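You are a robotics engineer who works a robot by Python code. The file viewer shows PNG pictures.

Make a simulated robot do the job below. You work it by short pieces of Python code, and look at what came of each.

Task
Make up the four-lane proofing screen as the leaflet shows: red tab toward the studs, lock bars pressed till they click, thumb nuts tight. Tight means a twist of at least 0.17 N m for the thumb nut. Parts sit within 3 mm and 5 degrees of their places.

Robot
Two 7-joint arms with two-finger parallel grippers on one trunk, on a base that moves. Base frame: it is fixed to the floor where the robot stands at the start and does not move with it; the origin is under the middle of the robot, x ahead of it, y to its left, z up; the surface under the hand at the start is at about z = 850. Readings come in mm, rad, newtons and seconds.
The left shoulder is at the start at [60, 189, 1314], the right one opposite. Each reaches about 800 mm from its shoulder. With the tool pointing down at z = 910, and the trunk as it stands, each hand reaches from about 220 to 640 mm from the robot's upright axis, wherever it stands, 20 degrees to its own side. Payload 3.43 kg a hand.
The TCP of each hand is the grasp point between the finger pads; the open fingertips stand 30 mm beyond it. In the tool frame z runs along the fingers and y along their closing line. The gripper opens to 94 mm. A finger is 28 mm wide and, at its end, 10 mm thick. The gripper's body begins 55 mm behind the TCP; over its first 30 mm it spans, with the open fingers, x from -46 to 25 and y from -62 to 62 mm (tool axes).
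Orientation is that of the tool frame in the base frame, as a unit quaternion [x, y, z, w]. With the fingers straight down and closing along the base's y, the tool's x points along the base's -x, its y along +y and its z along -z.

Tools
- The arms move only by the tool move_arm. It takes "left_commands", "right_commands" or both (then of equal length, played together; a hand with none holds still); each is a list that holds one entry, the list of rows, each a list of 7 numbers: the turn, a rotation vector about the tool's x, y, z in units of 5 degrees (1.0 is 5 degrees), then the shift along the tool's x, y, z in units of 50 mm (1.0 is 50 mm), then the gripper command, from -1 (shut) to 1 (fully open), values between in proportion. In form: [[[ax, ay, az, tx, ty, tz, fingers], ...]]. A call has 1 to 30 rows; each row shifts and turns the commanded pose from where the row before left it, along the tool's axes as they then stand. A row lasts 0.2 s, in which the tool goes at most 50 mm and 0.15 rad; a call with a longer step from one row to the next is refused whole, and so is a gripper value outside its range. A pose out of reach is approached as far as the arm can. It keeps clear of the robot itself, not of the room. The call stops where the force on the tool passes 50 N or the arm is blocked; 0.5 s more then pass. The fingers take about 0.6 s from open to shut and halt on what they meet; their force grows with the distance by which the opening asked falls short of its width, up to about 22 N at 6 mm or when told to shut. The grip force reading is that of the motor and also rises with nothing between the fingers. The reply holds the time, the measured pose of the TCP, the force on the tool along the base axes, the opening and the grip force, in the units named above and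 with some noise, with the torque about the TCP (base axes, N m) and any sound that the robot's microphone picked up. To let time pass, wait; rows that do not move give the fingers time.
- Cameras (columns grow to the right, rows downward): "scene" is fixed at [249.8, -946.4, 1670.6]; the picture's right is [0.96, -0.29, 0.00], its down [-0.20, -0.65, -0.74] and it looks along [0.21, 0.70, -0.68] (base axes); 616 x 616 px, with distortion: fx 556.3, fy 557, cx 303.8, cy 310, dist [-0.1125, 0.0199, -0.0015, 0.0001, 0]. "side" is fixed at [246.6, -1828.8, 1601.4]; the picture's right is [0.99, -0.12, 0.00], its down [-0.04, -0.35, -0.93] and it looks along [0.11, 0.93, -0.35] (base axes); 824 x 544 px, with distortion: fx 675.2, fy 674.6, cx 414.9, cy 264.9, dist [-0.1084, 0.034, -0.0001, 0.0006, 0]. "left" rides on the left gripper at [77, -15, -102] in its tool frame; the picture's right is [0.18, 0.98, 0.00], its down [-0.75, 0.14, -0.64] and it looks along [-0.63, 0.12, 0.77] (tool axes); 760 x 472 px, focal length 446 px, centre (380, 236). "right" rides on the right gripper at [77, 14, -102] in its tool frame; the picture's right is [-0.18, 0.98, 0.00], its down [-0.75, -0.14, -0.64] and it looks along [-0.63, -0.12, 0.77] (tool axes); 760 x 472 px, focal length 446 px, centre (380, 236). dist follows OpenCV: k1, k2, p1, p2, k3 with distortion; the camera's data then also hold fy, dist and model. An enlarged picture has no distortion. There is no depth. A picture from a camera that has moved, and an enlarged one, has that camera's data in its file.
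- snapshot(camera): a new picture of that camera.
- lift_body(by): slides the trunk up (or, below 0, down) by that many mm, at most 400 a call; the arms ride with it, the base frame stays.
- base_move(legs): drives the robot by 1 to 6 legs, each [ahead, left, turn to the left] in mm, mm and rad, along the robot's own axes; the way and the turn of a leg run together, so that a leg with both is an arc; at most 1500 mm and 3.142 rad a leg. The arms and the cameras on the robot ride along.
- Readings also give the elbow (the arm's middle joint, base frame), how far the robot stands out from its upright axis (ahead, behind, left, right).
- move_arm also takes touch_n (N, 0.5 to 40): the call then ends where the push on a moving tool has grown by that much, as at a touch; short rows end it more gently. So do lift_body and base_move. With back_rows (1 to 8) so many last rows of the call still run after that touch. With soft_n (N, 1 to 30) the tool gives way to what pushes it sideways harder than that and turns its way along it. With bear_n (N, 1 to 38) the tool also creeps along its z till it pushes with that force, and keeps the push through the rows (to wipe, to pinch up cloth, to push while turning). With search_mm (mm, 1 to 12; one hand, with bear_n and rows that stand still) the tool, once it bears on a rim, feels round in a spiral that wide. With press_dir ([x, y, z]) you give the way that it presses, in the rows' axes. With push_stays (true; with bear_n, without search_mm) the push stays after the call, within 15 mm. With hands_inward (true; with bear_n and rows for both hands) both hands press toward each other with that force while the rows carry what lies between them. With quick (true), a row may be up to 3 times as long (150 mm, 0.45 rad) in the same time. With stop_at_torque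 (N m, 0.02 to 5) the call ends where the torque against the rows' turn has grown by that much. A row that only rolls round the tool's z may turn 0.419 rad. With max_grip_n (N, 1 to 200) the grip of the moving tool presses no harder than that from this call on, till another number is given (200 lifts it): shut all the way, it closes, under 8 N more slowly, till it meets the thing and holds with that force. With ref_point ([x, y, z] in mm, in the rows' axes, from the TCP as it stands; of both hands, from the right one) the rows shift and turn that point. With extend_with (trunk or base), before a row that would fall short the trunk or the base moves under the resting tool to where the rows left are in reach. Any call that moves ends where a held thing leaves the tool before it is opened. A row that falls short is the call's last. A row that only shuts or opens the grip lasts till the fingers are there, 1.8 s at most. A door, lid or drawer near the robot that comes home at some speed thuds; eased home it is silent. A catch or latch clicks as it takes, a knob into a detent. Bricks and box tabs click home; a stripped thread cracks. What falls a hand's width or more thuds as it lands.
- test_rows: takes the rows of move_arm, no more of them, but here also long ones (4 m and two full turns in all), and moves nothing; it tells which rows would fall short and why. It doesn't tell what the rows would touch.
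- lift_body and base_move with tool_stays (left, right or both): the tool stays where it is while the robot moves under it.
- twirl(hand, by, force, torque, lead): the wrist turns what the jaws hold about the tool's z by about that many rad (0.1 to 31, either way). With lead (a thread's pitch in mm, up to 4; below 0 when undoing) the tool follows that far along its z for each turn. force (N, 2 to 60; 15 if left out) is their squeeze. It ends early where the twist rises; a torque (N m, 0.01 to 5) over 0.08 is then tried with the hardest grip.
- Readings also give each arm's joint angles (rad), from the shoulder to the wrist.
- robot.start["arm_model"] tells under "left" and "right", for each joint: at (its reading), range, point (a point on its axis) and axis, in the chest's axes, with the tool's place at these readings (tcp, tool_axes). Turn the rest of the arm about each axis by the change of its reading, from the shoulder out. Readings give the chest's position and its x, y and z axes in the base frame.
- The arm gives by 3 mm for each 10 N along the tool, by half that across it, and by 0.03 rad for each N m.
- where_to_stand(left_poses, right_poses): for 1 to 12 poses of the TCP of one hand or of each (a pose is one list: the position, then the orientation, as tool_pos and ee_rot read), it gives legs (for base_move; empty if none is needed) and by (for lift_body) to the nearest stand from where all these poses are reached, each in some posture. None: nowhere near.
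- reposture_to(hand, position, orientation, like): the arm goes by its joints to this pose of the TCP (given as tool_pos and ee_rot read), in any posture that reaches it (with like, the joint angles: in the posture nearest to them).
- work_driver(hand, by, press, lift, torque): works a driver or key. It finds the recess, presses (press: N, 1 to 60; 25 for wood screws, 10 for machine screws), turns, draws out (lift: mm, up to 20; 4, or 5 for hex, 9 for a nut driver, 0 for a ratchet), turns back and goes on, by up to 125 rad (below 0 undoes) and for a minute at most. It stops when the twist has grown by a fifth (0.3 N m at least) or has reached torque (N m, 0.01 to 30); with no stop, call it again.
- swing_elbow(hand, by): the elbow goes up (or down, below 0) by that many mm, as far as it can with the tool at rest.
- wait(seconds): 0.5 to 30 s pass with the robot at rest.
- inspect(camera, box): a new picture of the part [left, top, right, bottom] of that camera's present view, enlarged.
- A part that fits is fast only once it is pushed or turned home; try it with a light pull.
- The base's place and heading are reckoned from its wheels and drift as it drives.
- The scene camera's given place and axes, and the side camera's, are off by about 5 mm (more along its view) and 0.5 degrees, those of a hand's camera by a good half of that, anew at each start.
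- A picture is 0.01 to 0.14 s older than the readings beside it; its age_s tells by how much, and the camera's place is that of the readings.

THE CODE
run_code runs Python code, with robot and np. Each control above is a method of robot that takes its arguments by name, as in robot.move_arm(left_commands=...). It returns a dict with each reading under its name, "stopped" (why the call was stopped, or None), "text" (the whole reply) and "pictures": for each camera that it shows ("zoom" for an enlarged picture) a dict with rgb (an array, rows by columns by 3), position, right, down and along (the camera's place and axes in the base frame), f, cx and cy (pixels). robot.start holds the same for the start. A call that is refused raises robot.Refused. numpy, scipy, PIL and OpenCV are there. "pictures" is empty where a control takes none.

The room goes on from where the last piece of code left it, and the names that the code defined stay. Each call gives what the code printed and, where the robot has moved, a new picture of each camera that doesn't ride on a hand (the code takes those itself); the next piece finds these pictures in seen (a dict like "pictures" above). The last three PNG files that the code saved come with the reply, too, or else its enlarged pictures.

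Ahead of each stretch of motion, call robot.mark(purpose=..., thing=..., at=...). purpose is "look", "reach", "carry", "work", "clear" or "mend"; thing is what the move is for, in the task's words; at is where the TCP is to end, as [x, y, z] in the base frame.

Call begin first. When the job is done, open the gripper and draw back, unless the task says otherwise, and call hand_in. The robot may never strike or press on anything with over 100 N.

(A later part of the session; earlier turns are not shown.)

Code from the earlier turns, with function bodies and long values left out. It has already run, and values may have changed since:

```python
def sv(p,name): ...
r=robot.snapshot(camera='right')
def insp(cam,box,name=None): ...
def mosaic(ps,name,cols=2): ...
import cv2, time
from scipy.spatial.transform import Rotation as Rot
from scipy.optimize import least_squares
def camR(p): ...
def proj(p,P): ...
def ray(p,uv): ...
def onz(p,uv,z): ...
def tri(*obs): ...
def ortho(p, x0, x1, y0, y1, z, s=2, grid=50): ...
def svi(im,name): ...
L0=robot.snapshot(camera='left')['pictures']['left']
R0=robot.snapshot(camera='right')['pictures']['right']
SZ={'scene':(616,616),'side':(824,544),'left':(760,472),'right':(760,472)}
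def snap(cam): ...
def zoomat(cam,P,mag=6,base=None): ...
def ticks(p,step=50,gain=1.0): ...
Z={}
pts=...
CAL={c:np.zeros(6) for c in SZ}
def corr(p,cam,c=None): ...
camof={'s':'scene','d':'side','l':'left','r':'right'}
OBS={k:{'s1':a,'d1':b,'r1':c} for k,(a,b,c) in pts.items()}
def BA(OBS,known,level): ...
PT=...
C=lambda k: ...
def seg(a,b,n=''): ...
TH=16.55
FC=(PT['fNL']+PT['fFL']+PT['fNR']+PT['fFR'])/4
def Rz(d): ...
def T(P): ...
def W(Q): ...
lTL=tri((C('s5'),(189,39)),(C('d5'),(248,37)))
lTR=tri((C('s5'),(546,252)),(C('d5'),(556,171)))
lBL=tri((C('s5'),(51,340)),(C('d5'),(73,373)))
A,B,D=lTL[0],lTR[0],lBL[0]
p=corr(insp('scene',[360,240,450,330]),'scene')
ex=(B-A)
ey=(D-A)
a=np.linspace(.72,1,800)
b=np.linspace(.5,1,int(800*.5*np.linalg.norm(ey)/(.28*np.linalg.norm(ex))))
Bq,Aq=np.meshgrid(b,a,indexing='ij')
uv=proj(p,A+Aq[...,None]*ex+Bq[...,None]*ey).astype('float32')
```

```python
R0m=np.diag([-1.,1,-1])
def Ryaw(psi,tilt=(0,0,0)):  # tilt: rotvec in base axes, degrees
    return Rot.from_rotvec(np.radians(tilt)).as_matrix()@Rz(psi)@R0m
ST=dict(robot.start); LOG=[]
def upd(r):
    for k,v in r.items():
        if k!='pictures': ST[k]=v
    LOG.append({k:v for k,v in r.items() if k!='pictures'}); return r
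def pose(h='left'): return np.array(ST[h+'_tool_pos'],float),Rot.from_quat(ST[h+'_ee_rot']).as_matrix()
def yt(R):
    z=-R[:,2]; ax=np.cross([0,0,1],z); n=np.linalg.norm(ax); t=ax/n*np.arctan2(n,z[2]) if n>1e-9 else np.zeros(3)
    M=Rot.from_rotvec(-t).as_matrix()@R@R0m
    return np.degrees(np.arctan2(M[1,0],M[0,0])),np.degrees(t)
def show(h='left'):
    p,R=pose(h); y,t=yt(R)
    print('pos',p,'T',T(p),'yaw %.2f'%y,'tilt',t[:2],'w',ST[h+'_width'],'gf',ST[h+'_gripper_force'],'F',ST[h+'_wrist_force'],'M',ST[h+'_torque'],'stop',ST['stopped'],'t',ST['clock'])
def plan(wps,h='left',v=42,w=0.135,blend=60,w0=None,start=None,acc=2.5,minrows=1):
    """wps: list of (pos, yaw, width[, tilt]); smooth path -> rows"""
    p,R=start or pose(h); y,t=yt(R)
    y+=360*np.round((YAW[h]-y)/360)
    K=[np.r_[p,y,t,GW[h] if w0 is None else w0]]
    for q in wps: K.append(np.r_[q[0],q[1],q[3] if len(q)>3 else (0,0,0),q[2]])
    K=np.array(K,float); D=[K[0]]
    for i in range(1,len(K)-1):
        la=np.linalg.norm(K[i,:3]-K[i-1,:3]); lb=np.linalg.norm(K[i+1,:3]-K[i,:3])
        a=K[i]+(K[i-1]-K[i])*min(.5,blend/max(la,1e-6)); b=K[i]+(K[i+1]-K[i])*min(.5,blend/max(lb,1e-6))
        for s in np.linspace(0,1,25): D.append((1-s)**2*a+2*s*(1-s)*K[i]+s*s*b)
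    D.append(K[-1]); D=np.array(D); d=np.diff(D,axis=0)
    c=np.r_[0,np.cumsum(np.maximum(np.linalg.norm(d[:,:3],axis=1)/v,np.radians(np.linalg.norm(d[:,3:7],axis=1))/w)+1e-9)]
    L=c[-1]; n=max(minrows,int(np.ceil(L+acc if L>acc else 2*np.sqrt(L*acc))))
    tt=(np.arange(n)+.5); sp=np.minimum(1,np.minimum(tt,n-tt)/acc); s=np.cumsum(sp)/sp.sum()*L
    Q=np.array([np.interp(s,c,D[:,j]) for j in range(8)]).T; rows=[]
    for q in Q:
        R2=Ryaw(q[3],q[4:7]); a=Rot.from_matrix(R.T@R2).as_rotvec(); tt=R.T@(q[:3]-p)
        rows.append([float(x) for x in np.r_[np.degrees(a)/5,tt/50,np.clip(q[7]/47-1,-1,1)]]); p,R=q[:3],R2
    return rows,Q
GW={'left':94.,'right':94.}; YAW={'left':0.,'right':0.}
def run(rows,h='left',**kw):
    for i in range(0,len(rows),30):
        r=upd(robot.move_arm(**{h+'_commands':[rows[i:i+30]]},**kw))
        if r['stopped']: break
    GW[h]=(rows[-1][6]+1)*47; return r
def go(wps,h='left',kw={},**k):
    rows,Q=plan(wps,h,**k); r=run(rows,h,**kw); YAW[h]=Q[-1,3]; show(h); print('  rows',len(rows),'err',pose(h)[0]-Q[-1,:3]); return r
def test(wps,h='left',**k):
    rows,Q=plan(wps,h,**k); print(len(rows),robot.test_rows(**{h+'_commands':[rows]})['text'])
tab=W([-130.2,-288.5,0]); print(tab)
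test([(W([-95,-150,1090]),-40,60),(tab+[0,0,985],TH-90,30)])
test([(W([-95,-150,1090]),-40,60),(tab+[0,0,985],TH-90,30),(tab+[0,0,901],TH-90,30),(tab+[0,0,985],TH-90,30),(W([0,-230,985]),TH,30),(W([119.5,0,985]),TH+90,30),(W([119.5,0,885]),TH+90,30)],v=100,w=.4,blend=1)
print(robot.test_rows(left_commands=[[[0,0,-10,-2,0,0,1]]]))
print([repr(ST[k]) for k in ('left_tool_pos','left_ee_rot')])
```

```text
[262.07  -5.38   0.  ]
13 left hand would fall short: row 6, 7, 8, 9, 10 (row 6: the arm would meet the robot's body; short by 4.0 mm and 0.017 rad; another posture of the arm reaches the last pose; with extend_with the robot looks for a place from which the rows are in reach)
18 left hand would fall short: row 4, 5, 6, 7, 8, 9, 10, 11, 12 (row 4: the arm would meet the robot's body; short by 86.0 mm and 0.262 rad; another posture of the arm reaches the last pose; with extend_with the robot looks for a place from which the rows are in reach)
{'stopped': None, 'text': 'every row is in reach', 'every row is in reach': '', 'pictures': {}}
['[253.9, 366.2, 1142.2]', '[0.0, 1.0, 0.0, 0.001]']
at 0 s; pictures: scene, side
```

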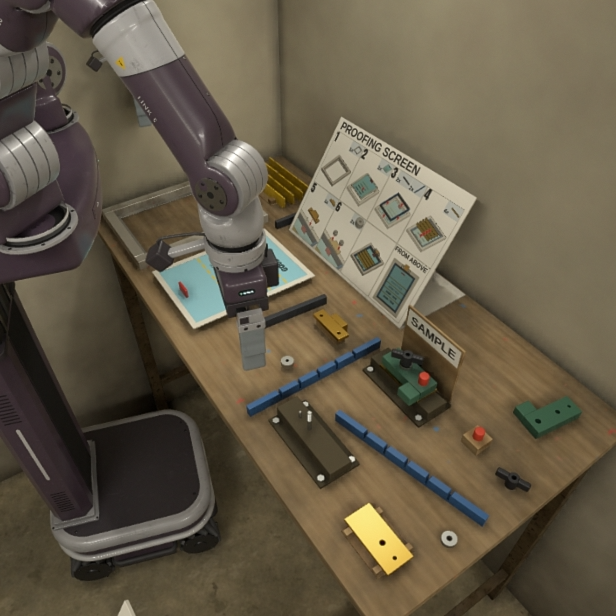

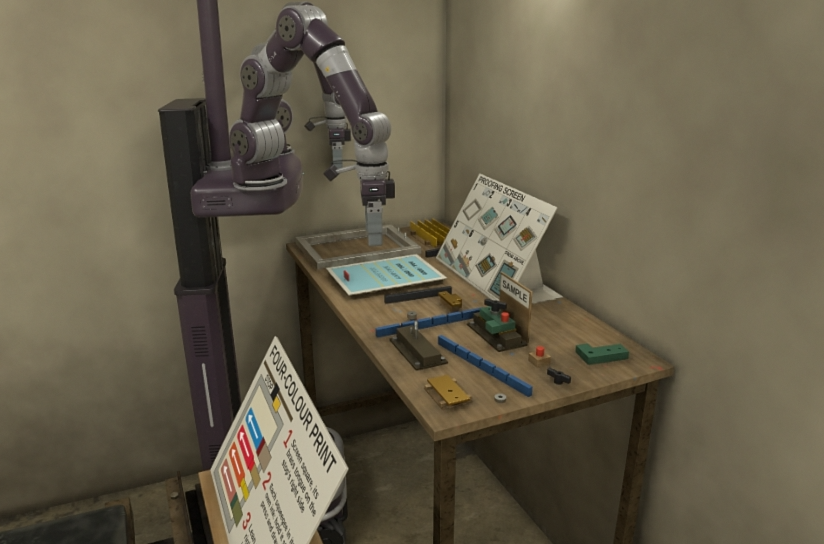

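```python
def rows_to(wps,h='left'):
    p,R=pose(h); rows=[]
    for q in wps:
        R2=Ryaw(q[1],q[3] if len(q)>3 else (0,0,0)); rows.append([float(x) for x in np.r_[np.degrees(Rot.from_matrix(R.T@R2).as_rotvec())/5,R.T@(np.array(q[0])-p)/50,q[2]/47-1]]); p,R=np.array(q[0],float),R2
    return rows
def tst(wps,h='left'): return robot.test_rows(**{h+'_commands':[rows_to(wps,h)]})['text']
t0=time.time()
for z in (1020,985,950,901):
    print(z,tst([([400,200,1050],-40,60),([380,-5,z],TH-90,30),(tab+[0,0,z],TH-90,30)]))
print(time.time()-t0)
for via in ([300,150,1060],[330,150,1060],[360,150,1040]):
    test([(via,-50,60),(tab+[0,0,970],TH-90,30)],blend=150)
```

```text
1020 every row is in reach
985 every row is in reach
950 every row is in reach
901 every row is in reach
0.3043820858001709
14 every row is in reach
14 every row is in reach
14 every row is in reach
at 0 s; pictures: scene, side
```

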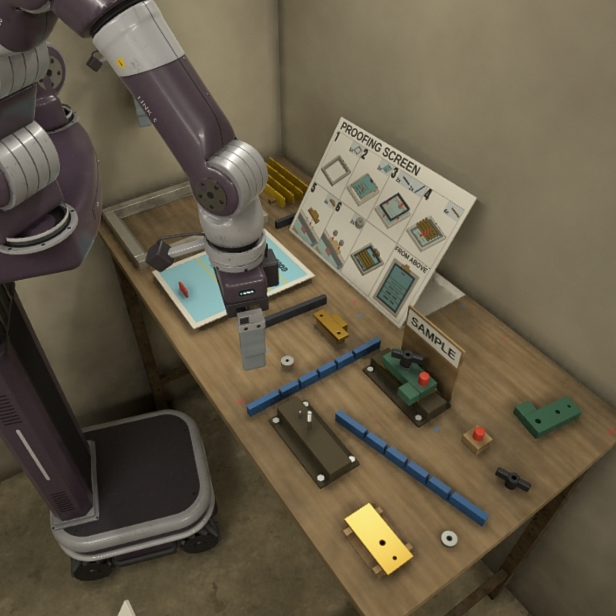

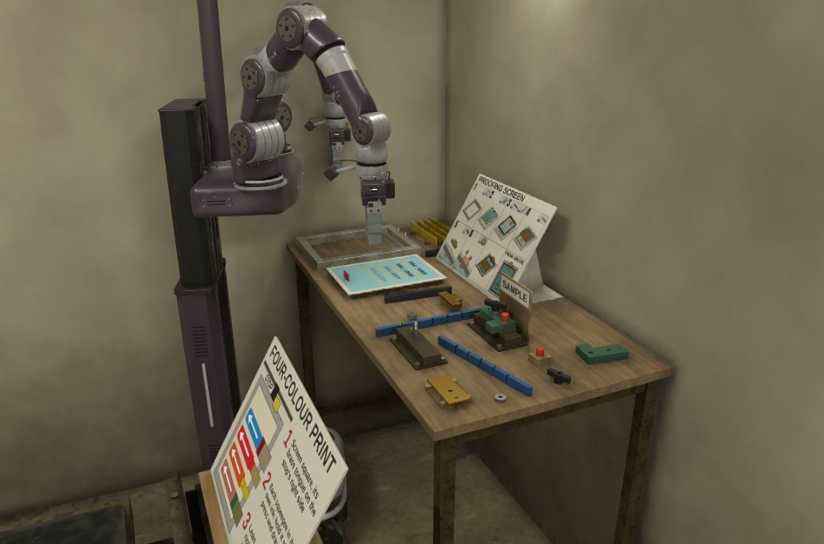

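```python
def big(cam,n=3,box=None):
    Wd,H=SZ[cam]; box=box or [0,0,Wd,H]; tw,th=Wd/n,H/n
    nx=max(1,int(np.ceil((box[2]-box[0])/tw-1e-6))); ny=max(1,int(np.ceil((box[3]-box[1])/th-1e-6)))
    if cam in('scene','side'): nx+=nx>1; ny+=ny>1
    ps=[insp(cam,[float(max(0,x-1)),float(max(0,y-1)),float(min(Wd,x+tw+1)),float(min(H,y+th+1))]) for y in np.linspace(box[1],box[3]-th,ny) for x in np.linspace(box[0],box[2]-tw,nx)]
    f=ps[0]['f']; x0=min(-p['cx']/p['f'] for p in ps); x1=max((Wd-p['cx'])/p['f'] for p in ps); y0=min(-p['cy']/p['f'] for p in ps); y1=max((H-p['cy'])/p['f'] for p in ps)
    cx,cy=-x0*f,-y0*f; sz=(int((x1-x0)*f),int((y1-y0)*f)); acc=np.zeros((sz[1],sz[0],3),'float32'); wt=np.zeros((sz[1],sz[0]),'float32')
    base=snap(cam)
    for p in ps:
        k=f/p['f']; M=np.array([[k,0,cx-k*p['cx']],[0,k,cy-k*p['cy']]]); im=np.asarray(p['rgb']).astype('float32')
        # match the exposure to the plain picture
        gx,gy=np.meshgrid(np.arange(10,Wd-10,12),np.arange(10,H-10,12)); d=np.stack([(gx-p['cx'])/p['f'],(gy-p['cy'])/p['f'],np.ones(gx.shape)],-1)@camR(base)*100+base['position']
        uv=proj(base,d).astype('float32'); ref=cv2.remap(np.asarray(base['rgb']).astype('float32'),uv[...,0],uv[...,1],cv2.INTER_LINEAR,borderMode=cv2.BORDER_REPLICATE)
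        g=np.median((ref+1)/(im[gy,gx]+1),axis=(0,1))
        m=np.minimum.outer(np.minimum(np.arange(H),np.arange(H)[::-1]),np.minimum(np.arange(Wd),np.arange(Wd)[::-1])).clip(0,20).astype('float32')+.01
        acc+=cv2.warpAffine((im*g*m[...,None]).astype('float32'),M,sz); wt+=cv2.warpAffine(m,M,sz)
    q={k:np.mean([p[k] for p in ps+[base]],axis=0) for k in('position','right','down','along')}
    q.update(rgb=np.clip(acc/np.maximum(wt,1e-6)[...,None],0,255).astype('uint8'),f=f,cx=cx,cy=cy,cam=cam,sd=np.std([p['position'] for p in ps],axis=0),st=dict(ST))
    return q
B={}
t0=time.time(); B['l0']=big('left'); B['r0']=big('right'); print(time.time()-t0,B['l0']['sd'],B['l0']['rgb'].shape,B['l0']['position'])
B['d0']=big('side',6,[280,200,560,410]); B['s0']=big('scene',5,[95,150,500,540]); print(time.time()-t0)
robot.mark(purpose='reach',thing='red tab of the screen panel',at=[float(tab[0]),float(tab[1]),901.])
r=go([([315,150,1060],-50,50),(tab+[0,0,970],TH-90,30)],blend=150)
print(r['text'])
B['l1']=big('left'); print(B['l1']['sd']); svi(ticks(B['l1'],100),'a.png')
```

```text
9.177358865737915 [0. 0. 0.] (1407, 2266, 3) [ 175.4  352.2 1243.9]
Traceback (most recent call last):
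  File "code14", line 22, in <module>
    B['d0']=big('side',6,[280,200,560,410]); B['s0']=big('scene',5,[95,150,500,540]); print(time.time()-t0)
            ~~~^^^^^^^^^^^^^^^^^^^^^^^^^^^^
  File "code14", line 16, in big
    acc+=cv2.warpAffine((im*g*m[...,None]).astype('float32'),M,sz); wt+=cv2.warpAffine(m,M,sz)
                         ~~~~^~~~~~~~~~~~
ValueError: operands could not be broadcast together with shapes (543,824,3) (544,824,1)
at 0 s; pictures: 107_zoom.png, 108_zoom.png, 109_zoom.png
```

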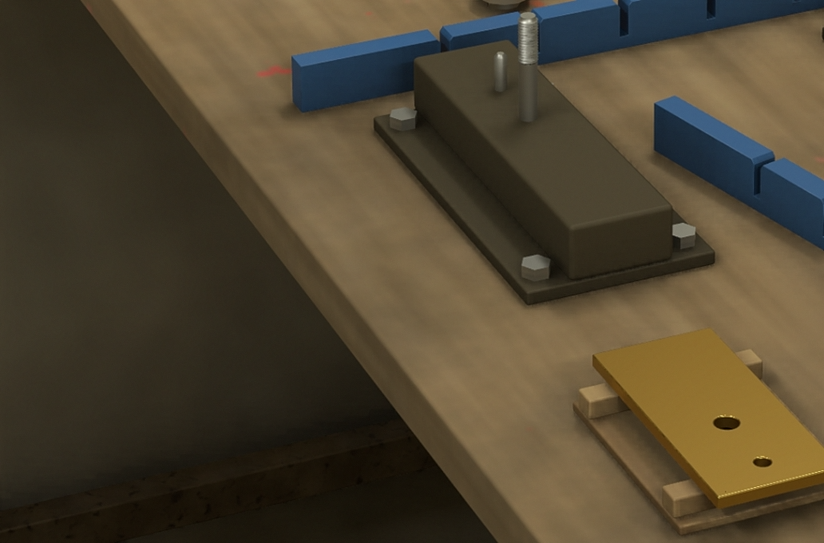

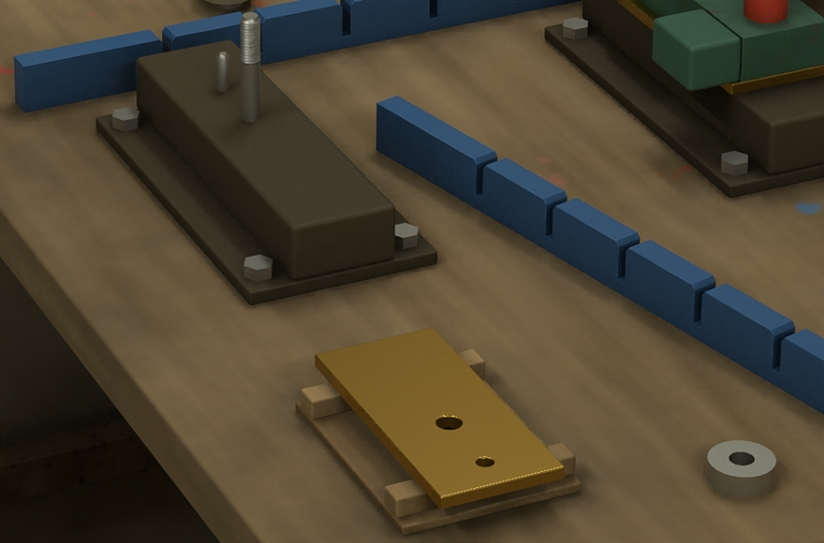

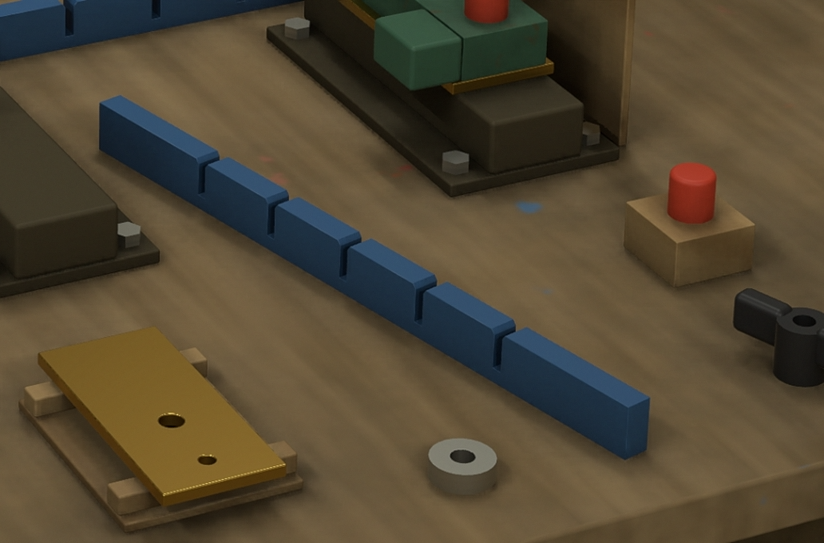

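```python
def big(cam,n=3,box=None):
    Wd,H=SZ[cam]; box=box or [0,0,Wd,H]; tw,th=Wd/n,H/n; k=1.1 if cam in('scene','side') else 1
    nx=max(1,int(np.ceil(k*(box[2]-box[0])/tw-1e-6))); ny=max(1,int(np.ceil(k*(box[3]-box[1])/th-1e-6)))
    ps=[insp(cam,[float(max(0,x-1)),float(max(0,y-1)),float(min(Wd,x+tw+1)),float(min(H,y+th+1))]) for y in np.linspace(box[1],box[3]-th,ny) for x in np.linspace(box[0],box[2]-tw,nx)]
    f=ps[0]['f']; x0=min(-p['cx']/p['f'] for p in ps); x1=max((Wd-p['cx'])/p['f'] for p in ps); y0=min(-p['cy']/p['f'] for p in ps); y1=max((H-p['cy'])/p['f'] for p in ps)
    cx,cy=-x0*f,-y0*f; sz=(int((x1-x0)*f),int((y1-y0)*f)); acc=np.zeros((sz[1],sz[0],3),'float32'); wt=np.zeros((sz[1],sz[0]),'float32')
    base=snap(cam)
    for p in ps:
        k=f/p['f']; M=np.array([[k,0,cx-k*p['cx']],[0,k,cy-k*p['cy']]]); im=np.asarray(p['rgb']).astype('float32'); h,w=im.shape[:2]
        gx,gy=np.meshgrid(np.arange(10,w-10,12),np.arange(10,h-10,12)); d=np.stack([(gx-p['cx'])/p['f'],(gy-p['cy'])/p['f'],np.ones(gx.shape)],-1)@camR(base)*100+base['position']
        uv=proj(base,d).astype('float32'); ref=cv2.remap(np.asarray(base['rgb']).astype('float32'),uv[...,0],uv[...,1],cv2.INTER_LINEAR,borderMode=cv2.BORDER_REPLICATE)
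        g=np.median((ref+1)/(im[gy,gx]+1),axis=(0,1))
        m=np.minimum.outer(np.minimum(np.arange(h),np.arange(h)[::-1]),np.minimum(np.arange(w),np.arange(w)[::-1])).clip(0,20).astype('float32')+.01
        acc+=cv2.warpAffine((im*g*m[...,None]).astype('float32'),M,sz); wt+=cv2.warpAffine(m,M,sz)
    q={k:np.mean([p[k] for p in ps+[base]],axis=0) for k in('position','right','down','along')}
    q.update(rgb=np.clip(acc/np.maximum(wt,1e-6)[...,None],0,255).astype('uint8'),f=f,cx=cx,cy=cy,cam=cam,st=dict(ST))
    return q
B['d0']=big('side',6,[280,200,560,410]); B['s0']=big('scene',5,[95,150,500,540])
robot.mark(purpose='reach',thing='red tab of the screen panel',at=[float(tab[0]),float(tab[1]),901.])
r=go([([315,150,1060],-50,50),(tab+[0,0,970],TH-90,30)],blend=150)
print(r['text'])
B['l1']=big('left'); svi(ticks(B['l1'],100),'a.png')
```

```text
pos [259.3  -4.3 969.4] T [-132.55 -286.68  969.4 ] yaw -73.33 tilt [0.04 0.25] w 30.2 gf 0.0 F [-0.5, -1.0, 0.5] M [0.01, 0.0, 0.0] stop None t 3.8
  rows 14 err [-2.77  1.08 -0.6 ]
clock: 3.8
left_tool_pos: [259.3, -4.3, 969.4]
left_ee_rot: [0.597, 0.802, -0.001, -0.002]
left_wrist_force: [-0.5, -1.0, 0.5]
left_torque: [0.01, 0.0, 0.0]
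left_width: 30.2
left_gripper_force: 0.0
left_joint angles: [-0.766, 0.457, 0.948, 1.703, 0.091, 0.033, -0.606]
left_elbow: [226.9, 26.4, 1442.3]
right_tool_pos: [322.5, -435.0, 1164.8]
right_ee_rot: [-0.001, 1.0, 0.001, -0.001]
right_wrist_force: [1.0, -0.7, -0.3]
right_torque: [-0.02, -0.02, 0.01]
right_width: 93.8
right_gripper_force: 0.0
right_joint angles: [0.75, 0.363, 0.22, 1.944, -0.002, 0.614, -0.749]
right_elbow: [188.6, -301.6, 1573.7]
left joints allow a turn about the tool's z of: [5.236, -6.283]
trunk travel left (down, up): [-886.0, 104.0]
robot x, y, heading: [-0.4, 2.2, 0.001]
stands out: [377.0, 230.0, 280.0, 496.0]
chest position: [2.0, -1.8, 1309.8]
chest axes: [[1.0, 0.0, -0.001], [0.0, 1.0, 0.0014], [0.001, -0.0014, 1.0]]
at 4 s; pictures: scene, side
```

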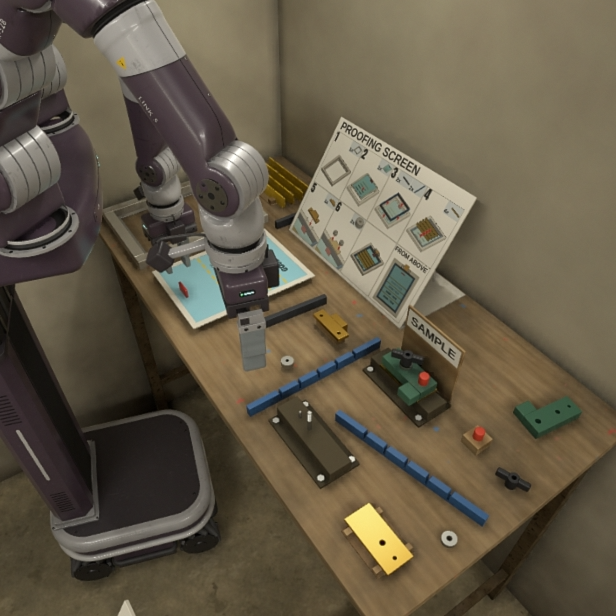

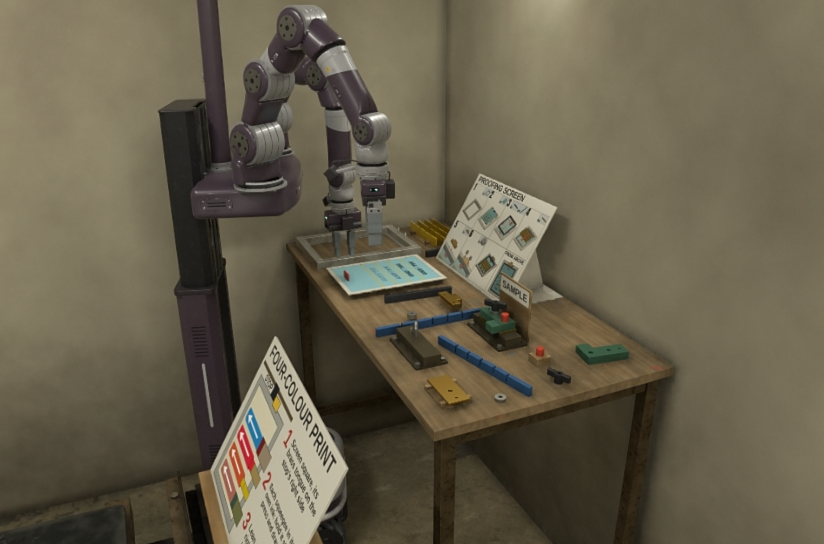

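```python
s0=robot.start; Rc=np.array(s0['chest axes']).T; MT={}
for h,p in (('left',L0),('right',R0)):
    am=s0['arm_model'][h]; P=np.array(s0['chest position'])+Rc@np.array(am['tcp']); Rt=Rc@np.array(am['tool_axes']).T
    Rt2=Rot.from_quat(s0[h+'_ee_rot']).as_matrix()
    print(h,P,s0[h+'_tool_pos'],Rt.T@(p['position']-P)); print(np.array2string(camR(p)@Rt,precision=4)); print(np.array2string(camR(p)@Rt2,precision=4))
p,R=pose(); print(R.T@(B['l1']['position']-p)); print(np.array2string(camR(B['l1'])@R,precision=4))
q=snap('right'); p,R=pose('right'); print(q['position'],R.T@(q['position']-p)); print(np.array2string(camR(q)@R,precision=4))
def crop(p,x0,y0,w,h,s=1):
    q=dict(p); M=np.array([[s,0,-x0*s],[0,s,-y0*s]],float); src=np.asarray(p['rgb']).astype('uint8')
    if s<1: src=cv2.GaussianBlur(src,(0,0),.4/s)
    q['rgb']=cv2.warpAffine(src,M,(int(w*s),int(h*s)),flags=cv2.INTER_CUBIC); q['f']=p['f']*s; q['cx']=(p['cx']-x0)*s; q['cy']=(p['cy']-y0)*s; return q
def half(p,s=.6): return crop(p,0,0,p['rgb'].shape[1],p['rgb'].shape[0],s)
Z['l4']=half(B['l1']); svi(ticks(Z['l4']),'a.png')
```

```text
left [ 252.26  367.63 1141.47] [253.9, 366.2, 1142.2] [  76.85  -15.42 -102.44]
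[[ 0.1846  0.9828 -0.001 ]
 [-0.7543  0.1409 -0.6413]
 [-0.6301  0.1192  0.7673]]
[[ 0.1846  0.9828 -0.0015]
 [-0.7555  0.1408 -0.6399]
 [-0.6287  0.1193  0.7685]]
right [ 321.28 -432.27 1164.56] [321.1, -434.2, 1165.3] [  75.68   14.56 -102.34]
[[-0.1845  0.9828 -0.001 ]
 [-0.7543 -0.1422 -0.641 ]
 [-0.6301 -0.1175  0.7676]]
[[-0.1865  0.9824 -0.0009]
 [-0.754  -0.1436 -0.641 ]
 [-0.6299 -0.1189  0.7676]]
[  77.22  -14.61 -103.19]
[[ 0.1836  0.983  -0.0011]
 [-0.753   0.1398 -0.6431]
 [-0.632   0.1189  0.7658]]
[ 245.8 -420.1 1266.7] [  76.87   15.26 -101.72]
[[-0.1855  0.9826  0.0007]
 [-0.754  -0.1418 -0.6413]
 [-0.6301 -0.1195  0.7672]]
at 4 s; pictures: a.png
```

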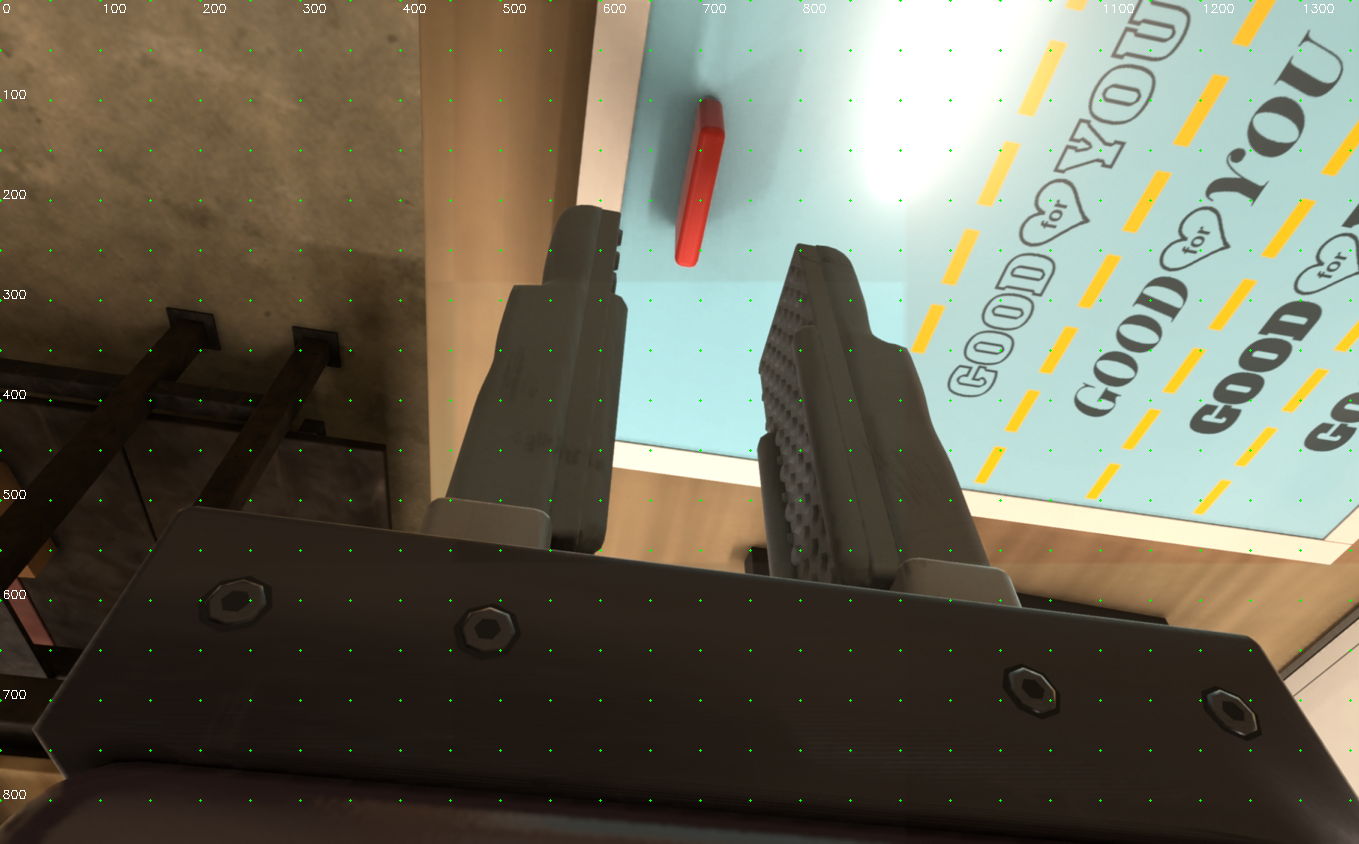

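```python
MP={'left':np.array([77.1,-14.5,-102.3]),'right':np.array([77.1,14.5,-102.3])}
def _m(s):
    al=np.array([-.630,.1183*s,.7675]); al/=np.linalg.norm(al); ri=np.array([.1846*s,.9828,0]); ri-=al*(ri@al); ri/=np.linalg.norm(ri); return np.array([ri,np.cross(al,ri),al])
MR={'left':_m(1),'right':_m(-1)}; print(MR['left'])
def toolof(p,h='left'):
    U,_,Vt=np.linalg.svd(camR(p)); R=(U@Vt).T@MR[h]; return np.array(p['position'])-R@MP[h],R
_pc={}
def pose(h='left'):
    key=(h,len(LOG))
    if key not in _pc: _pc[key]=toolof(snap(h),h)
    return _pc[key][0].copy(),_pc[key][1].copy()
show()
def CB(k): return corr(B[k],B[k]['cam'])
def orthoT(p,u0,u1,v0,v1,z,s=3,Wf=None):
    us=u1-np.arange(int((u1-u0)*s))/s; vs=v1-np.arange(int((v1-v0)*s))/s
    U,V=np.meshgrid(us,vs,indexing='ij'); P=(Wf or W)(np.stack([U,V,np.full_like(U,z)],-1)); uv=proj(p,P).astype('float32')
    uv[((P-p['position'])@p['along'])<=0]=-9
    return cv2.remap(np.asarray(p['rgb']).astype('uint8'),uv[...,0],uv[...,1],cv2.INTER_LINEAR)
from scipy import ndimage as ndi
def dashes(p,u0,u1,v0,v1,z,s=4):
    im=orthoT(p,u0,u1,v0,v1,z,s).astype(float); m=(im[...,0]-im[...,2])/(im[...,1]+10)
    lab,n=ndi.label(m>.36); out=[]
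    for i in range(1,n+1):
        yy,xx=np.nonzero(lab==i)
        if len(yy)<20*s*s or len(yy)>80*s*s: continue
        out.append((u1-yy.mean()/s,v1-xx.mean()/s,yy.std()*12**.5/s,xx.std()*12**.5/s))
    return np.array(out)
DD={}
for k in ('l0','l1','d0','s0'):
    DD[k]=dashes(CB(k),-70,90,-392,-185,868); print(k); print(DD[k])
Z['l5']=half(B['l0']); svi(ticks(Z['l5'],gain=1.3),'a.png')
```

```text
[[ 0.18  0.98  0.  ]
 [-0.75  0.14 -0.64]
 [-0.63  0.12  0.77]]
pos [259.31  -4.45 970.5 ] T [-132.57 -286.82  970.5 ] yaw -73.39 tilt [-0.06  0.13] w 30.2 gf 0.0 F [-0.5, -1.0, 0.5] M [0.01, 0.0, 0.0] stop None t 3.8
l0
[[  74.45 -276.65    4.1    16.8 ]
 [  74.62 -301.17    3.95   16.81]
 [  74.1  -203.27    4.25   17.07]
 [  74.25 -227.84    4.21   17.29]
 [  74.29 -252.22    4.13   17.05]
 [  32.05 -252.57    4.31   17.18]
 [  32.32 -274.63    4.21   12.92]
 [  31.8  -203.61    4.33   17.15]
 [  32.   -228.03    4.22   17.51]
 [ -10.3  -228.14    4.32   17.61]
 [ -10.11 -247.93    4.19    7.73]
 [ -10.5  -203.75    4.23   17.19]
 [ -52.75 -204.      4.24   17.22]]
l1
[[  82.25 -377.85    4.44   17.86]
 [  81.5  -307.18    4.47    9.74]
 [  81.87 -327.77    4.47   17.68]
 [  38.63 -327.99    4.48   17.68]
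 [  37.96 -255.98    4.45   12.58]
 [  38.36 -278.05    4.46   17.64]
 [  -4.13 -378.24    4.48   17.67]
 [  -4.48 -328.27    4.47   17.75]
 [  -4.63 -303.45    4.47   17.63]
 [  -5.04 -253.43    4.4    17.8 ]
 [  -4.87 -278.25    4.48   17.7 ]
 [  -5.09 -232.41    4.49    9.93]
 [ -47.76 -303.57    4.34   17.68]
 [ -47.62 -328.48    4.48   17.68]
 [ -47.93 -278.63    4.37   17.67]
 [ -48.02 -253.6     4.27   17.6 ]]
d0
[[  74.15 -374.53    3.93   16.47]
 [  73.93 -202.36    3.94   16.05]
 [  73.92 -227.03    3.96   16.31]
 [  73.98 -251.67    4.05   16.04]
 [  73.99 -276.11    4.07   16.01]
 [  74.01 -300.79    4.07   16.12]
 [  74.04 -325.24    4.04   16.18]
 [  74.12 -349.98    3.89   16.58]
 [  31.89 -325.31    3.9    16.33]
 [  31.93 -349.95    3.99   16.53]
 [  31.99 -374.52    4.08   16.34]
 [  31.76 -202.4     4.06   15.99]
 [  31.77 -227.06    4.05   16.17]
 [  31.82 -251.61    3.96   16.11]
 [  31.87 -276.1     3.89   16.21]
 [  31.88 -300.8     3.88   16.34]
 [ -10.29 -276.21    4.03   16.13]
 [ -10.26 -300.86    4.07   16.13]
 [ -10.24 -325.37    4.08   16.2 ]
 [ -10.21 -349.98    4.04   16.56]
 [ -10.14 -374.56    3.9    16.61]
 [ -10.39 -202.43    3.88   16.26]
 [ -10.37 -227.02    3.89   16.51]
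 [ -10.37 -251.69    3.88   16.26]
 [ -52.37 -350.03    3.9    16.65]
 [ -52.31 -374.67    4.02   16.48]
 [ -52.6  -202.56    3.91   16.25]
 [ -52.5  -227.08    4.08   16.31]
 [ -52.49 -251.7     4.07   16.12]
 [ -52.44 -276.16    4.     16.12]
 [ -52.39 -300.88    3.9    16.33]
 [ -52.37 -325.39    3.9    16.41]]
s0
[[  74.04 -353.43    4.31   10.22]
 [  74.   -374.5     4.18   16.88]
 [  31.92 -378.      4.12    9.83]
 [ -52.84 -202.49    4.01   16.89]
 [ -52.76 -227.05    4.17   17.08]
 [ -52.75 -251.66    4.17   16.94]
 [ -52.74 -276.17    4.16   16.91]
 [ -53.23 -296.18    3.23    8.54]]
at 4 s; pictures: a.png
```

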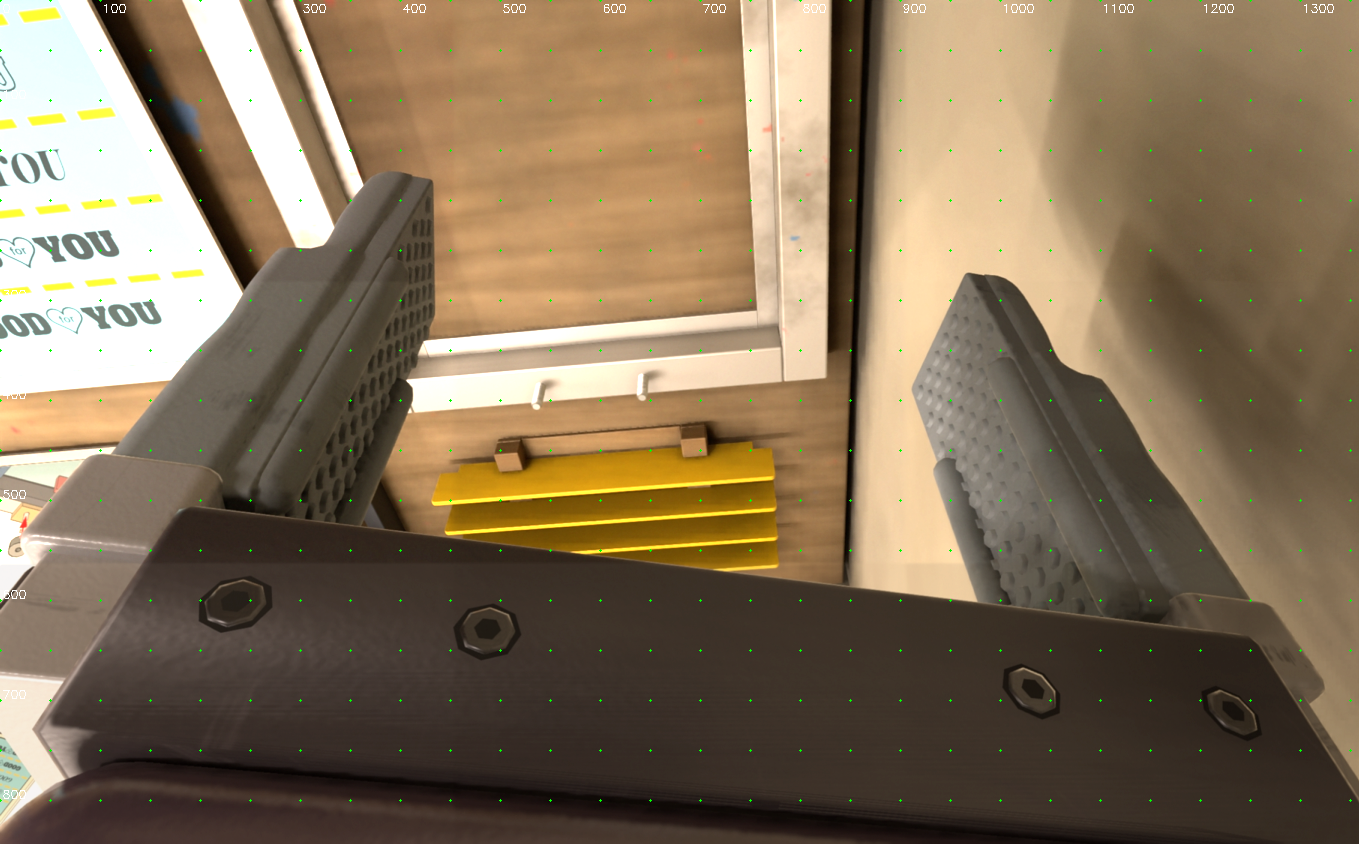

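```python
for k in Z: Z[k]['cam']=camof[k[0]]
PIC={('Z'+k):v for k,v in Z.items()}; PIC.update({('B'+k):v for k,v in B.items()})
PO={n:{'Z'+k:uv for k,uv in o.items()} for n,o in OBS.items() if not n.startswith('dash')}
PO['pFR']['Zl4']=(1331,564)
DO=[]
for k,dd in DD.items():
    off=5.5 if k=='l1' else 0
    for u,v,a,b in dd:
        if b<15.9: continue
        i=round((u-off+52.5)/42.3); j=round((-v-202.5-(2 if k=='l1' else 0))/24.6)
        DO.append(('B'+k,i,j,proj(CB(k),W([u,v,868]))))
FO=[('Zl5',1,-1,93.8,(432,180)),('Zl5',1,1,93.8,(967,273)),('Zl5',-1,1,93.8,(912,389)),('Zl4',1,-1,30.2,(620,212)),('Zl4',1,1,30.2,(797,244)),('Zl4',-1,1,30.2,(759,371))]
SO=[(0,-1,(488,629)),(0,1,(1033,690)),(1,-1,(236,602)),(1,1,(1233,712))]
def toolcam(p,c=None,h='left'):
    q=dict(p); q['position']=MP[h]; q['right'],q['down'],q['along']=MR[h]; return corr(q,h,c)
LEV=[['red','blue','k2','fNRb'],['fFL','fFR','fNL','fNR'],['dv1L','dv1R','dv2L','dv2R','dv4L'],['bolt','bolt2'],['studL','studR']]
def BA2():
    names=list(PO); cams=list(SZ); X0=np.array([PT[n] for n in names])
    byp={}
    for i,n in enumerate(names):
        for k,uv in PO[n].items(): byp.setdefault(k,[]).append((i,uv))
    def f(x,dbg=False):
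        cs={c:x[6*i:6*i+6] for i,c in enumerate(cams)}; pu,pv,pth,pz,du,dv,xt,zt,dl,sx,sz,sy0,sy1=x[24:37]; X=x[37:].reshape(-1,3); res={}
        Cc=lambda k: corr(PIC[k],PIC[k]['cam'],cs[PIC[k]['cam']])
        for k,o in byp.items(): res[k]=(proj(Cc(k),X[[i for i,_ in o]])-np.array([uv for _,uv in o])).ravel()/1.2
        for k in set(d[0] for d in DO):
            o=[d for d in DO if d[0]==k]; ij=np.array([(d[1],d[2]) for d in o],float)
            P=W(np.c_[(ij[:,0]-1)*du,-(ij[:,1]-3.5)*dv,0*ij[:,0]]@Rz(pth).T+[pu,pv,pz]); res['D'+k]=(proj(Cc(k),P)-np.array([d[3] for d in o])).ravel()/1.0
        tc=toolcam(Z['l4'],cs['left'])
        res['F']=np.concatenate([proj(tc,[a*xt,b*(w/2+dl),zt])-uv for k,a,b,w,uv in FO])/1.5
        res['S']=np.concatenate([proj(tc,[sx,b*(sy0,sy1)[a],sz])-uv for a,b,uv in SO])/1.5
        res['P']=np.array([(du-42)/.2,(xt-14)/1,(zt-30)/.7,dl/.5,(sx-25)/2])
        res['tip']=(X[names.index('tip')]-[322.5,-489.3,1134.6])/1.0
        res['L']=np.concatenate([(lambda z:(z-z.mean())/.5)(X[[names.index(n) for n in g],2]) for g in LEV]+[(X[[names.index(n) for n in('pNL','pNR','pFR','pFL')],2]-pz)/.5])
        for c in cams:
            s=1 if c in('scene','side') else .55
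            res['c'+c]=np.r_[cs[c][:3]/(.5*s),cs[c][3:]/(np.array([5,5,8])*s)]
        if dbg: print({k:round(float(np.sqrt(np.mean(v**2))),2) for k,v in res.items()})
        return np.concatenate([res[k] for k in sorted(res)])
    x0=np.r_[np.concatenate([CAL[c] for c in cams]),-10,-288.5,0,868,42,24.5,14,30,0,25,-62,17,33,X0.ravel()]
    s=least_squares(f,x0); f(s.x,1); sd=np.sqrt(np.diag(np.linalg.inv(s.jac.T@s.jac)))
    for i,c in enumerate(cams): CAL[c]=s.x[6*i:6*i+6].copy(); print(c,CAL[c],sd[6*i:6*i+6])
    print(s.x[24:37]); print(sd[24:37])
    PT.update(zip(names,s.x[37:].reshape(-1,3)))
BA2()
for k in PO: print(k,T(PT[k]))
C=lambda k: corr(Z[k],Z[k]['cam'])
print('tab',T(tri((C('s3'),(373,398)),(C('d3'),(423,328)),(C('l4'),(711.5,133)))[0]),T(tri((C('s3'),(398,433)),(C('d3'),(449,355)),(C('l4'),(686,265)))[0]))
```

```text
{'Zs1': 0.31, 'Zd1': 0.29, 'Zr1': 0.21, 'Zd2': 0.46, 'Zl2': 0.52, 'Zs2': 0.47, 'Zd3': 0.39, 'Zs3': 0.41, 'Zs4': 0.92, 'Zl4': 0.99, 'DBs0': 0.23, 'DBl1': 0.32, 'DBl0': 0.24, 'DBd0': 0.08, 'F': 0.8, 'S': 0.28, 'P': 0.61, 'tip': 0.2, 'L': 0.26, 'cscene': 0.75, 'cside': 0.45, 'cleft': 0.8, 'cright': 0.45}
scene [ 0.65  0.01 -0.18 -1.93  2.87  8.43] [0.09 0.08 0.09 1.55 1.75 2.48]
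side [ 0.13 -0.01 -0.27  2.47 -1.26  5.84] [0.06 0.06 0.07 2.11 1.85 3.71]
left [ 0.26  0.31  0.07 -1.88 -1.66  3.86] [0.07 0.06 0.04 0.19 0.45 0.68]
right [-0.18 -0.02 -0.07  0.94 -2.12 -0.15] [0.19 0.19 0.14 1.56 1.59 1.73]
[ -11.09 -291.51    0.19  867.65   41.96   24.39   13.83   29.67    0.62   25.26  -63.93   21.1    38.46]
[0.31 0.47 0.06 0.9  0.08 0.05 0.15 0.64 0.17 0.46 0.71 0.24 0.42]
nut [ -46.36 -576.46  865.07]
hole [  71.19 -520.98  876.99]
red [ 170.62 -503.98  849.4 ]
blue [ -56.93 -523.23  849.56]
bolt [-134.94 -678.23  859.46]
bolt2 [  75.02 -677.62  859.75]
stud [-103.71 -736.31  924.31]
studL [161.16  25.45 891.45]
studR [161.28 -34.59 891.43]
fFL [172.61 130.11 872.61]
lipFL [136.64  93.19 851.48]
dv1L [235.78  97.41 887.24]
dv1R [ 236.75 -119.21  887.51]
dv2L [263.6   97.55 887.21]
dv2R [ 264.54 -118.98  887.71]
dv4L [318.74  96.38 887.43]
fFR [ 172.87 -139.66  872.7 ]
k2 [ 174.76 -178.03  849.67]
tip [-210.05 -769.92 1134.54]
pNL [-160.28 -182.09  867.64]
pNR [-158.7  -400.64  867.57]
pFR [ 138.55 -400.13  867.95]
pFL [ 138.01 -181.4   867.6 ]
fNL [-175.84  128.05  872.82]
fNRb [-175.11 -137.96  849.51]
fNR [-174.79 -139.6   872.73]
tab [-130.4  -275.24  888.95] [-130.28 -309.07  888.84]
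at 4 s; pictures: none, as the robot has not moved
```

```python
tab=W([-130.3,-292.0,901])
r=go([(tab+[0,0,25],TH+.19-90,24),(tab,TH+.19-90,22)],v=25)
def grip(w,h='left',n=1,**kw):
    r=run([[0,0,0,0,0,0,float(np.clip(w/47-1,-1,1))]]*n,h,**kw); show(h); return r
if np.linalg.norm(pose()[0]-tab)<2.5 and not r['stopped']: r=grip(0,n=2)
B['l2']=big('left'); svi(ticks(half(B['l2'])),'a.png')
print(dashes(CB('l2'),-70,90,-392,-185,867.65))
```

```text
pos [264.02  -7.81 899.81] T [-129.02 -291.39  899.81] yaw -73.50 tilt [ 0.06 -0.13] w 22.0 gf 0.1 F [0.2, -0.7, 0.2] M [0.0, 0.0, -0.02] stop None t 5.4
  rows 6 err [ 1.05  0.95 -1.19]
pos [264.38  -7.55 900.16] T [-128.6  -291.25  900.16] yaw -73.49 tilt [ 0.08 -0.09] w 5.1 gf 22.2 F [1.4, -0.2, -0.6] M [-0.04, -0.02, 0.0] stop None t 6.1
[[  71.5  -375.13    3.73   16.42]
 [  30.25 -327.13    4.23   16.93]
 [  30.25 -351.21    3.74   16.8 ]
 [ -11.   -279.12    4.24   16.97]
 [ -11.01 -303.25    4.22   17.14]
 [ -11.01 -327.13    4.23   16.96]
 [ -11.09 -351.11    4.06   17.19]
 [ -52.48 -233.59    4.23   12.53]
 [ -52.5  -255.12    4.24   17.  ]
 [ -52.5  -279.12    4.24   16.98]
 [ -52.5  -303.26    4.23   17.16]
 [ -52.5  -327.24    4.23   17.16]
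 [ -52.49 -351.2     4.21   17.1 ]]
at 6 s; pictures: scene, side, a.png
```

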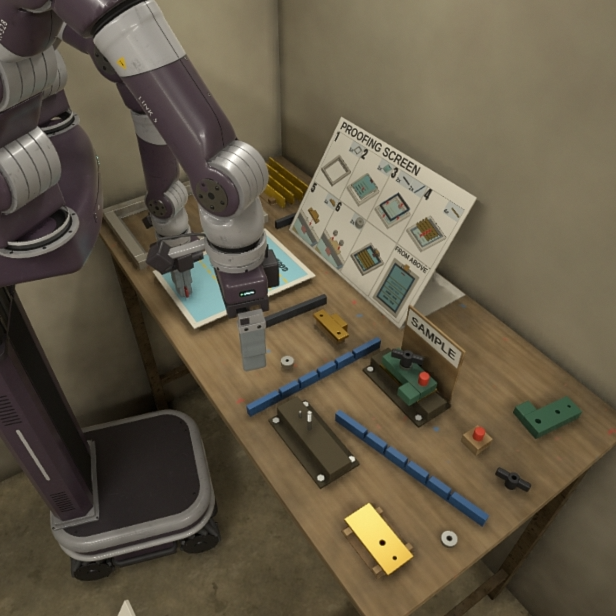

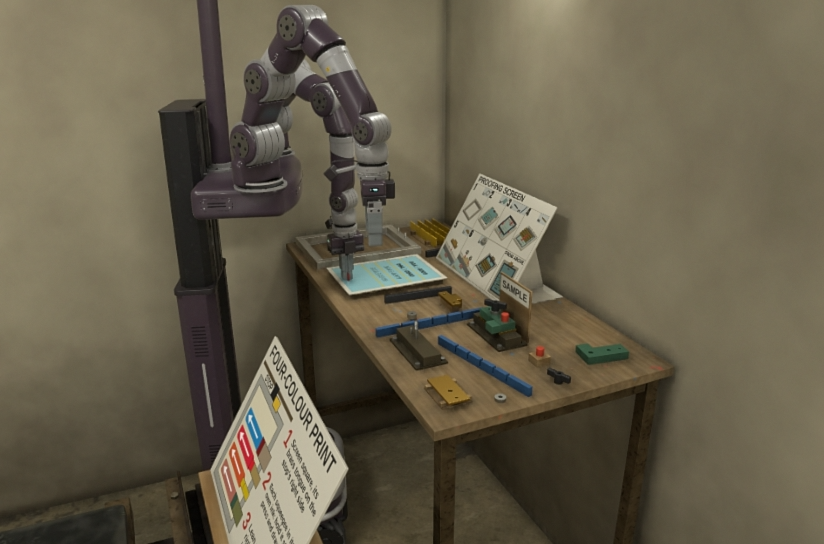

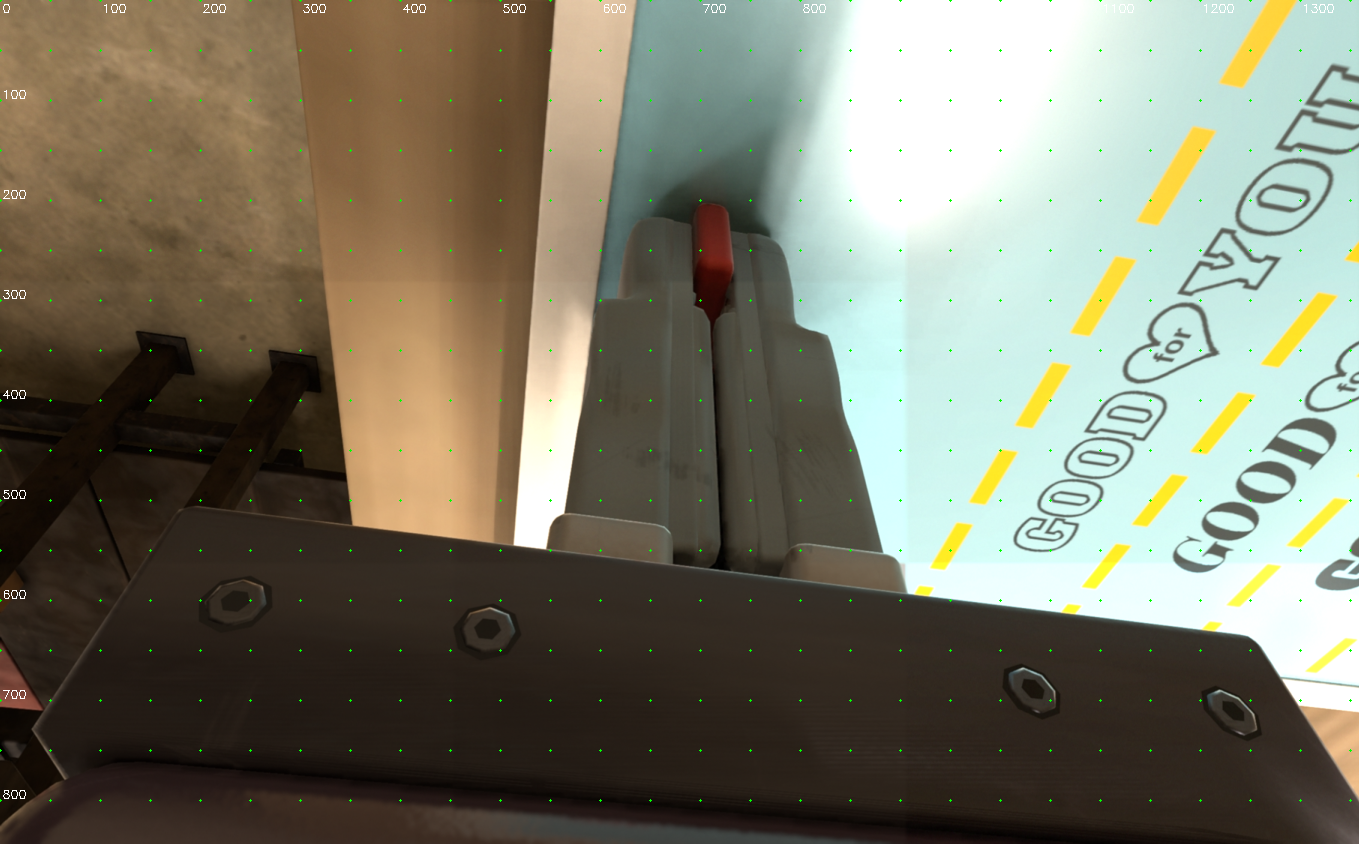

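```python
print(snap('right')['position'],[ (l['right_tool_pos'],l['left_tool_pos'],l['chest position']) for l in LOG])
B['d2']=big('side',6,[290,215,460,305]); B['s2']=big('scene',5,[95,190,330,340])
for k in ('d0','d2','s0','s2'):
    d=dashes(CB(k),-70,90,-392,-185,867.65); d=d[d[:,3]>15.7]; i=np.round((d[:,0]+11)/42); j=np.round((d[:,1]+291.5)/24.39-.5)+.5
    print(k,len(d),np.mean(d[:,0]-41.96*i),np.mean(d[:,1]-24.39*j),np.degrees(np.polyfit(d[:,1],d[:,0]-41.96*i,1)[0]))
p=corr(zoomat('side',pose()[0]-[0,0,15],10),'side'); q=corr(zoomat('scene',pose()[0]-[0,0,15],10),'scene')
def draw(p,segs,im=None,col=(255,0,255),gain=1.0):
    im=np.clip(np.asarray(p['rgb'])*float(gain),0,255).astype('uint8').copy() if im is None else im
    for a,b in segs:
        P=np.linspace(a,b,24); ok=((P-p['position'])@p['along'])>20; uv=proj(p,P)
        for i in range(23):
            if ok[i] and ok[i+1] and np.abs(uv[i:i+2]).max()<20000: cv2.line(im,tuple(int(x) for x in np.round(uv[i]*16)),tuple(int(x) for x in np.round(uv[i+1]*16)),col,1,cv2.LINE_AA,4)
    return im
def rect(u0,u1,v0,v1,z,F=None):
    c=np.array([[u0,v0,z],[u1,v0,z],[u1,v1,z],[u0,v1,z]],float); c=(F or W)(c); return [(c[i],c[(i+1)%4]) for i in range(4)]
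P,R=pose(); Ft=lambda c: c@R.T+P
sg=rect(-14,14,2.5,12.5,30,Ft)+rect(-14,14,-12.5,-2.5,30,Ft)
mosaic([draw(p,sg,gain=1.4),draw(q,sg,gain=1.4)],'a.png')
```

```text
[ 245.8 -420.  1266.7] [([322.5, -435.0, 1164.8], [259.3, -4.3, 969.4], [2.0, -1.8, 1309.8]), ([322.6, -435.1, 1164.7], [263.5, -8.2, 899.9], [2.5, -2.1, 1309.6]), ([322.5, -435.0, 1164.8], [263.9, -8.0, 900.2], [2.4, -2.1, 1309.5])]
d0 32 -11.053438714722365 -291.4472334235078 -0.237774509338015
d2 32 -9.738852962277853 -291.5527430952545 -0.11156461207876793
s0 5 -11.252639212154085 -291.40583117834547 -0.27751406571517856
s2 4 -9.807691514419863 -291.36329630634657 -0.19594962465541865
at 6 s; pictures: a.png
```

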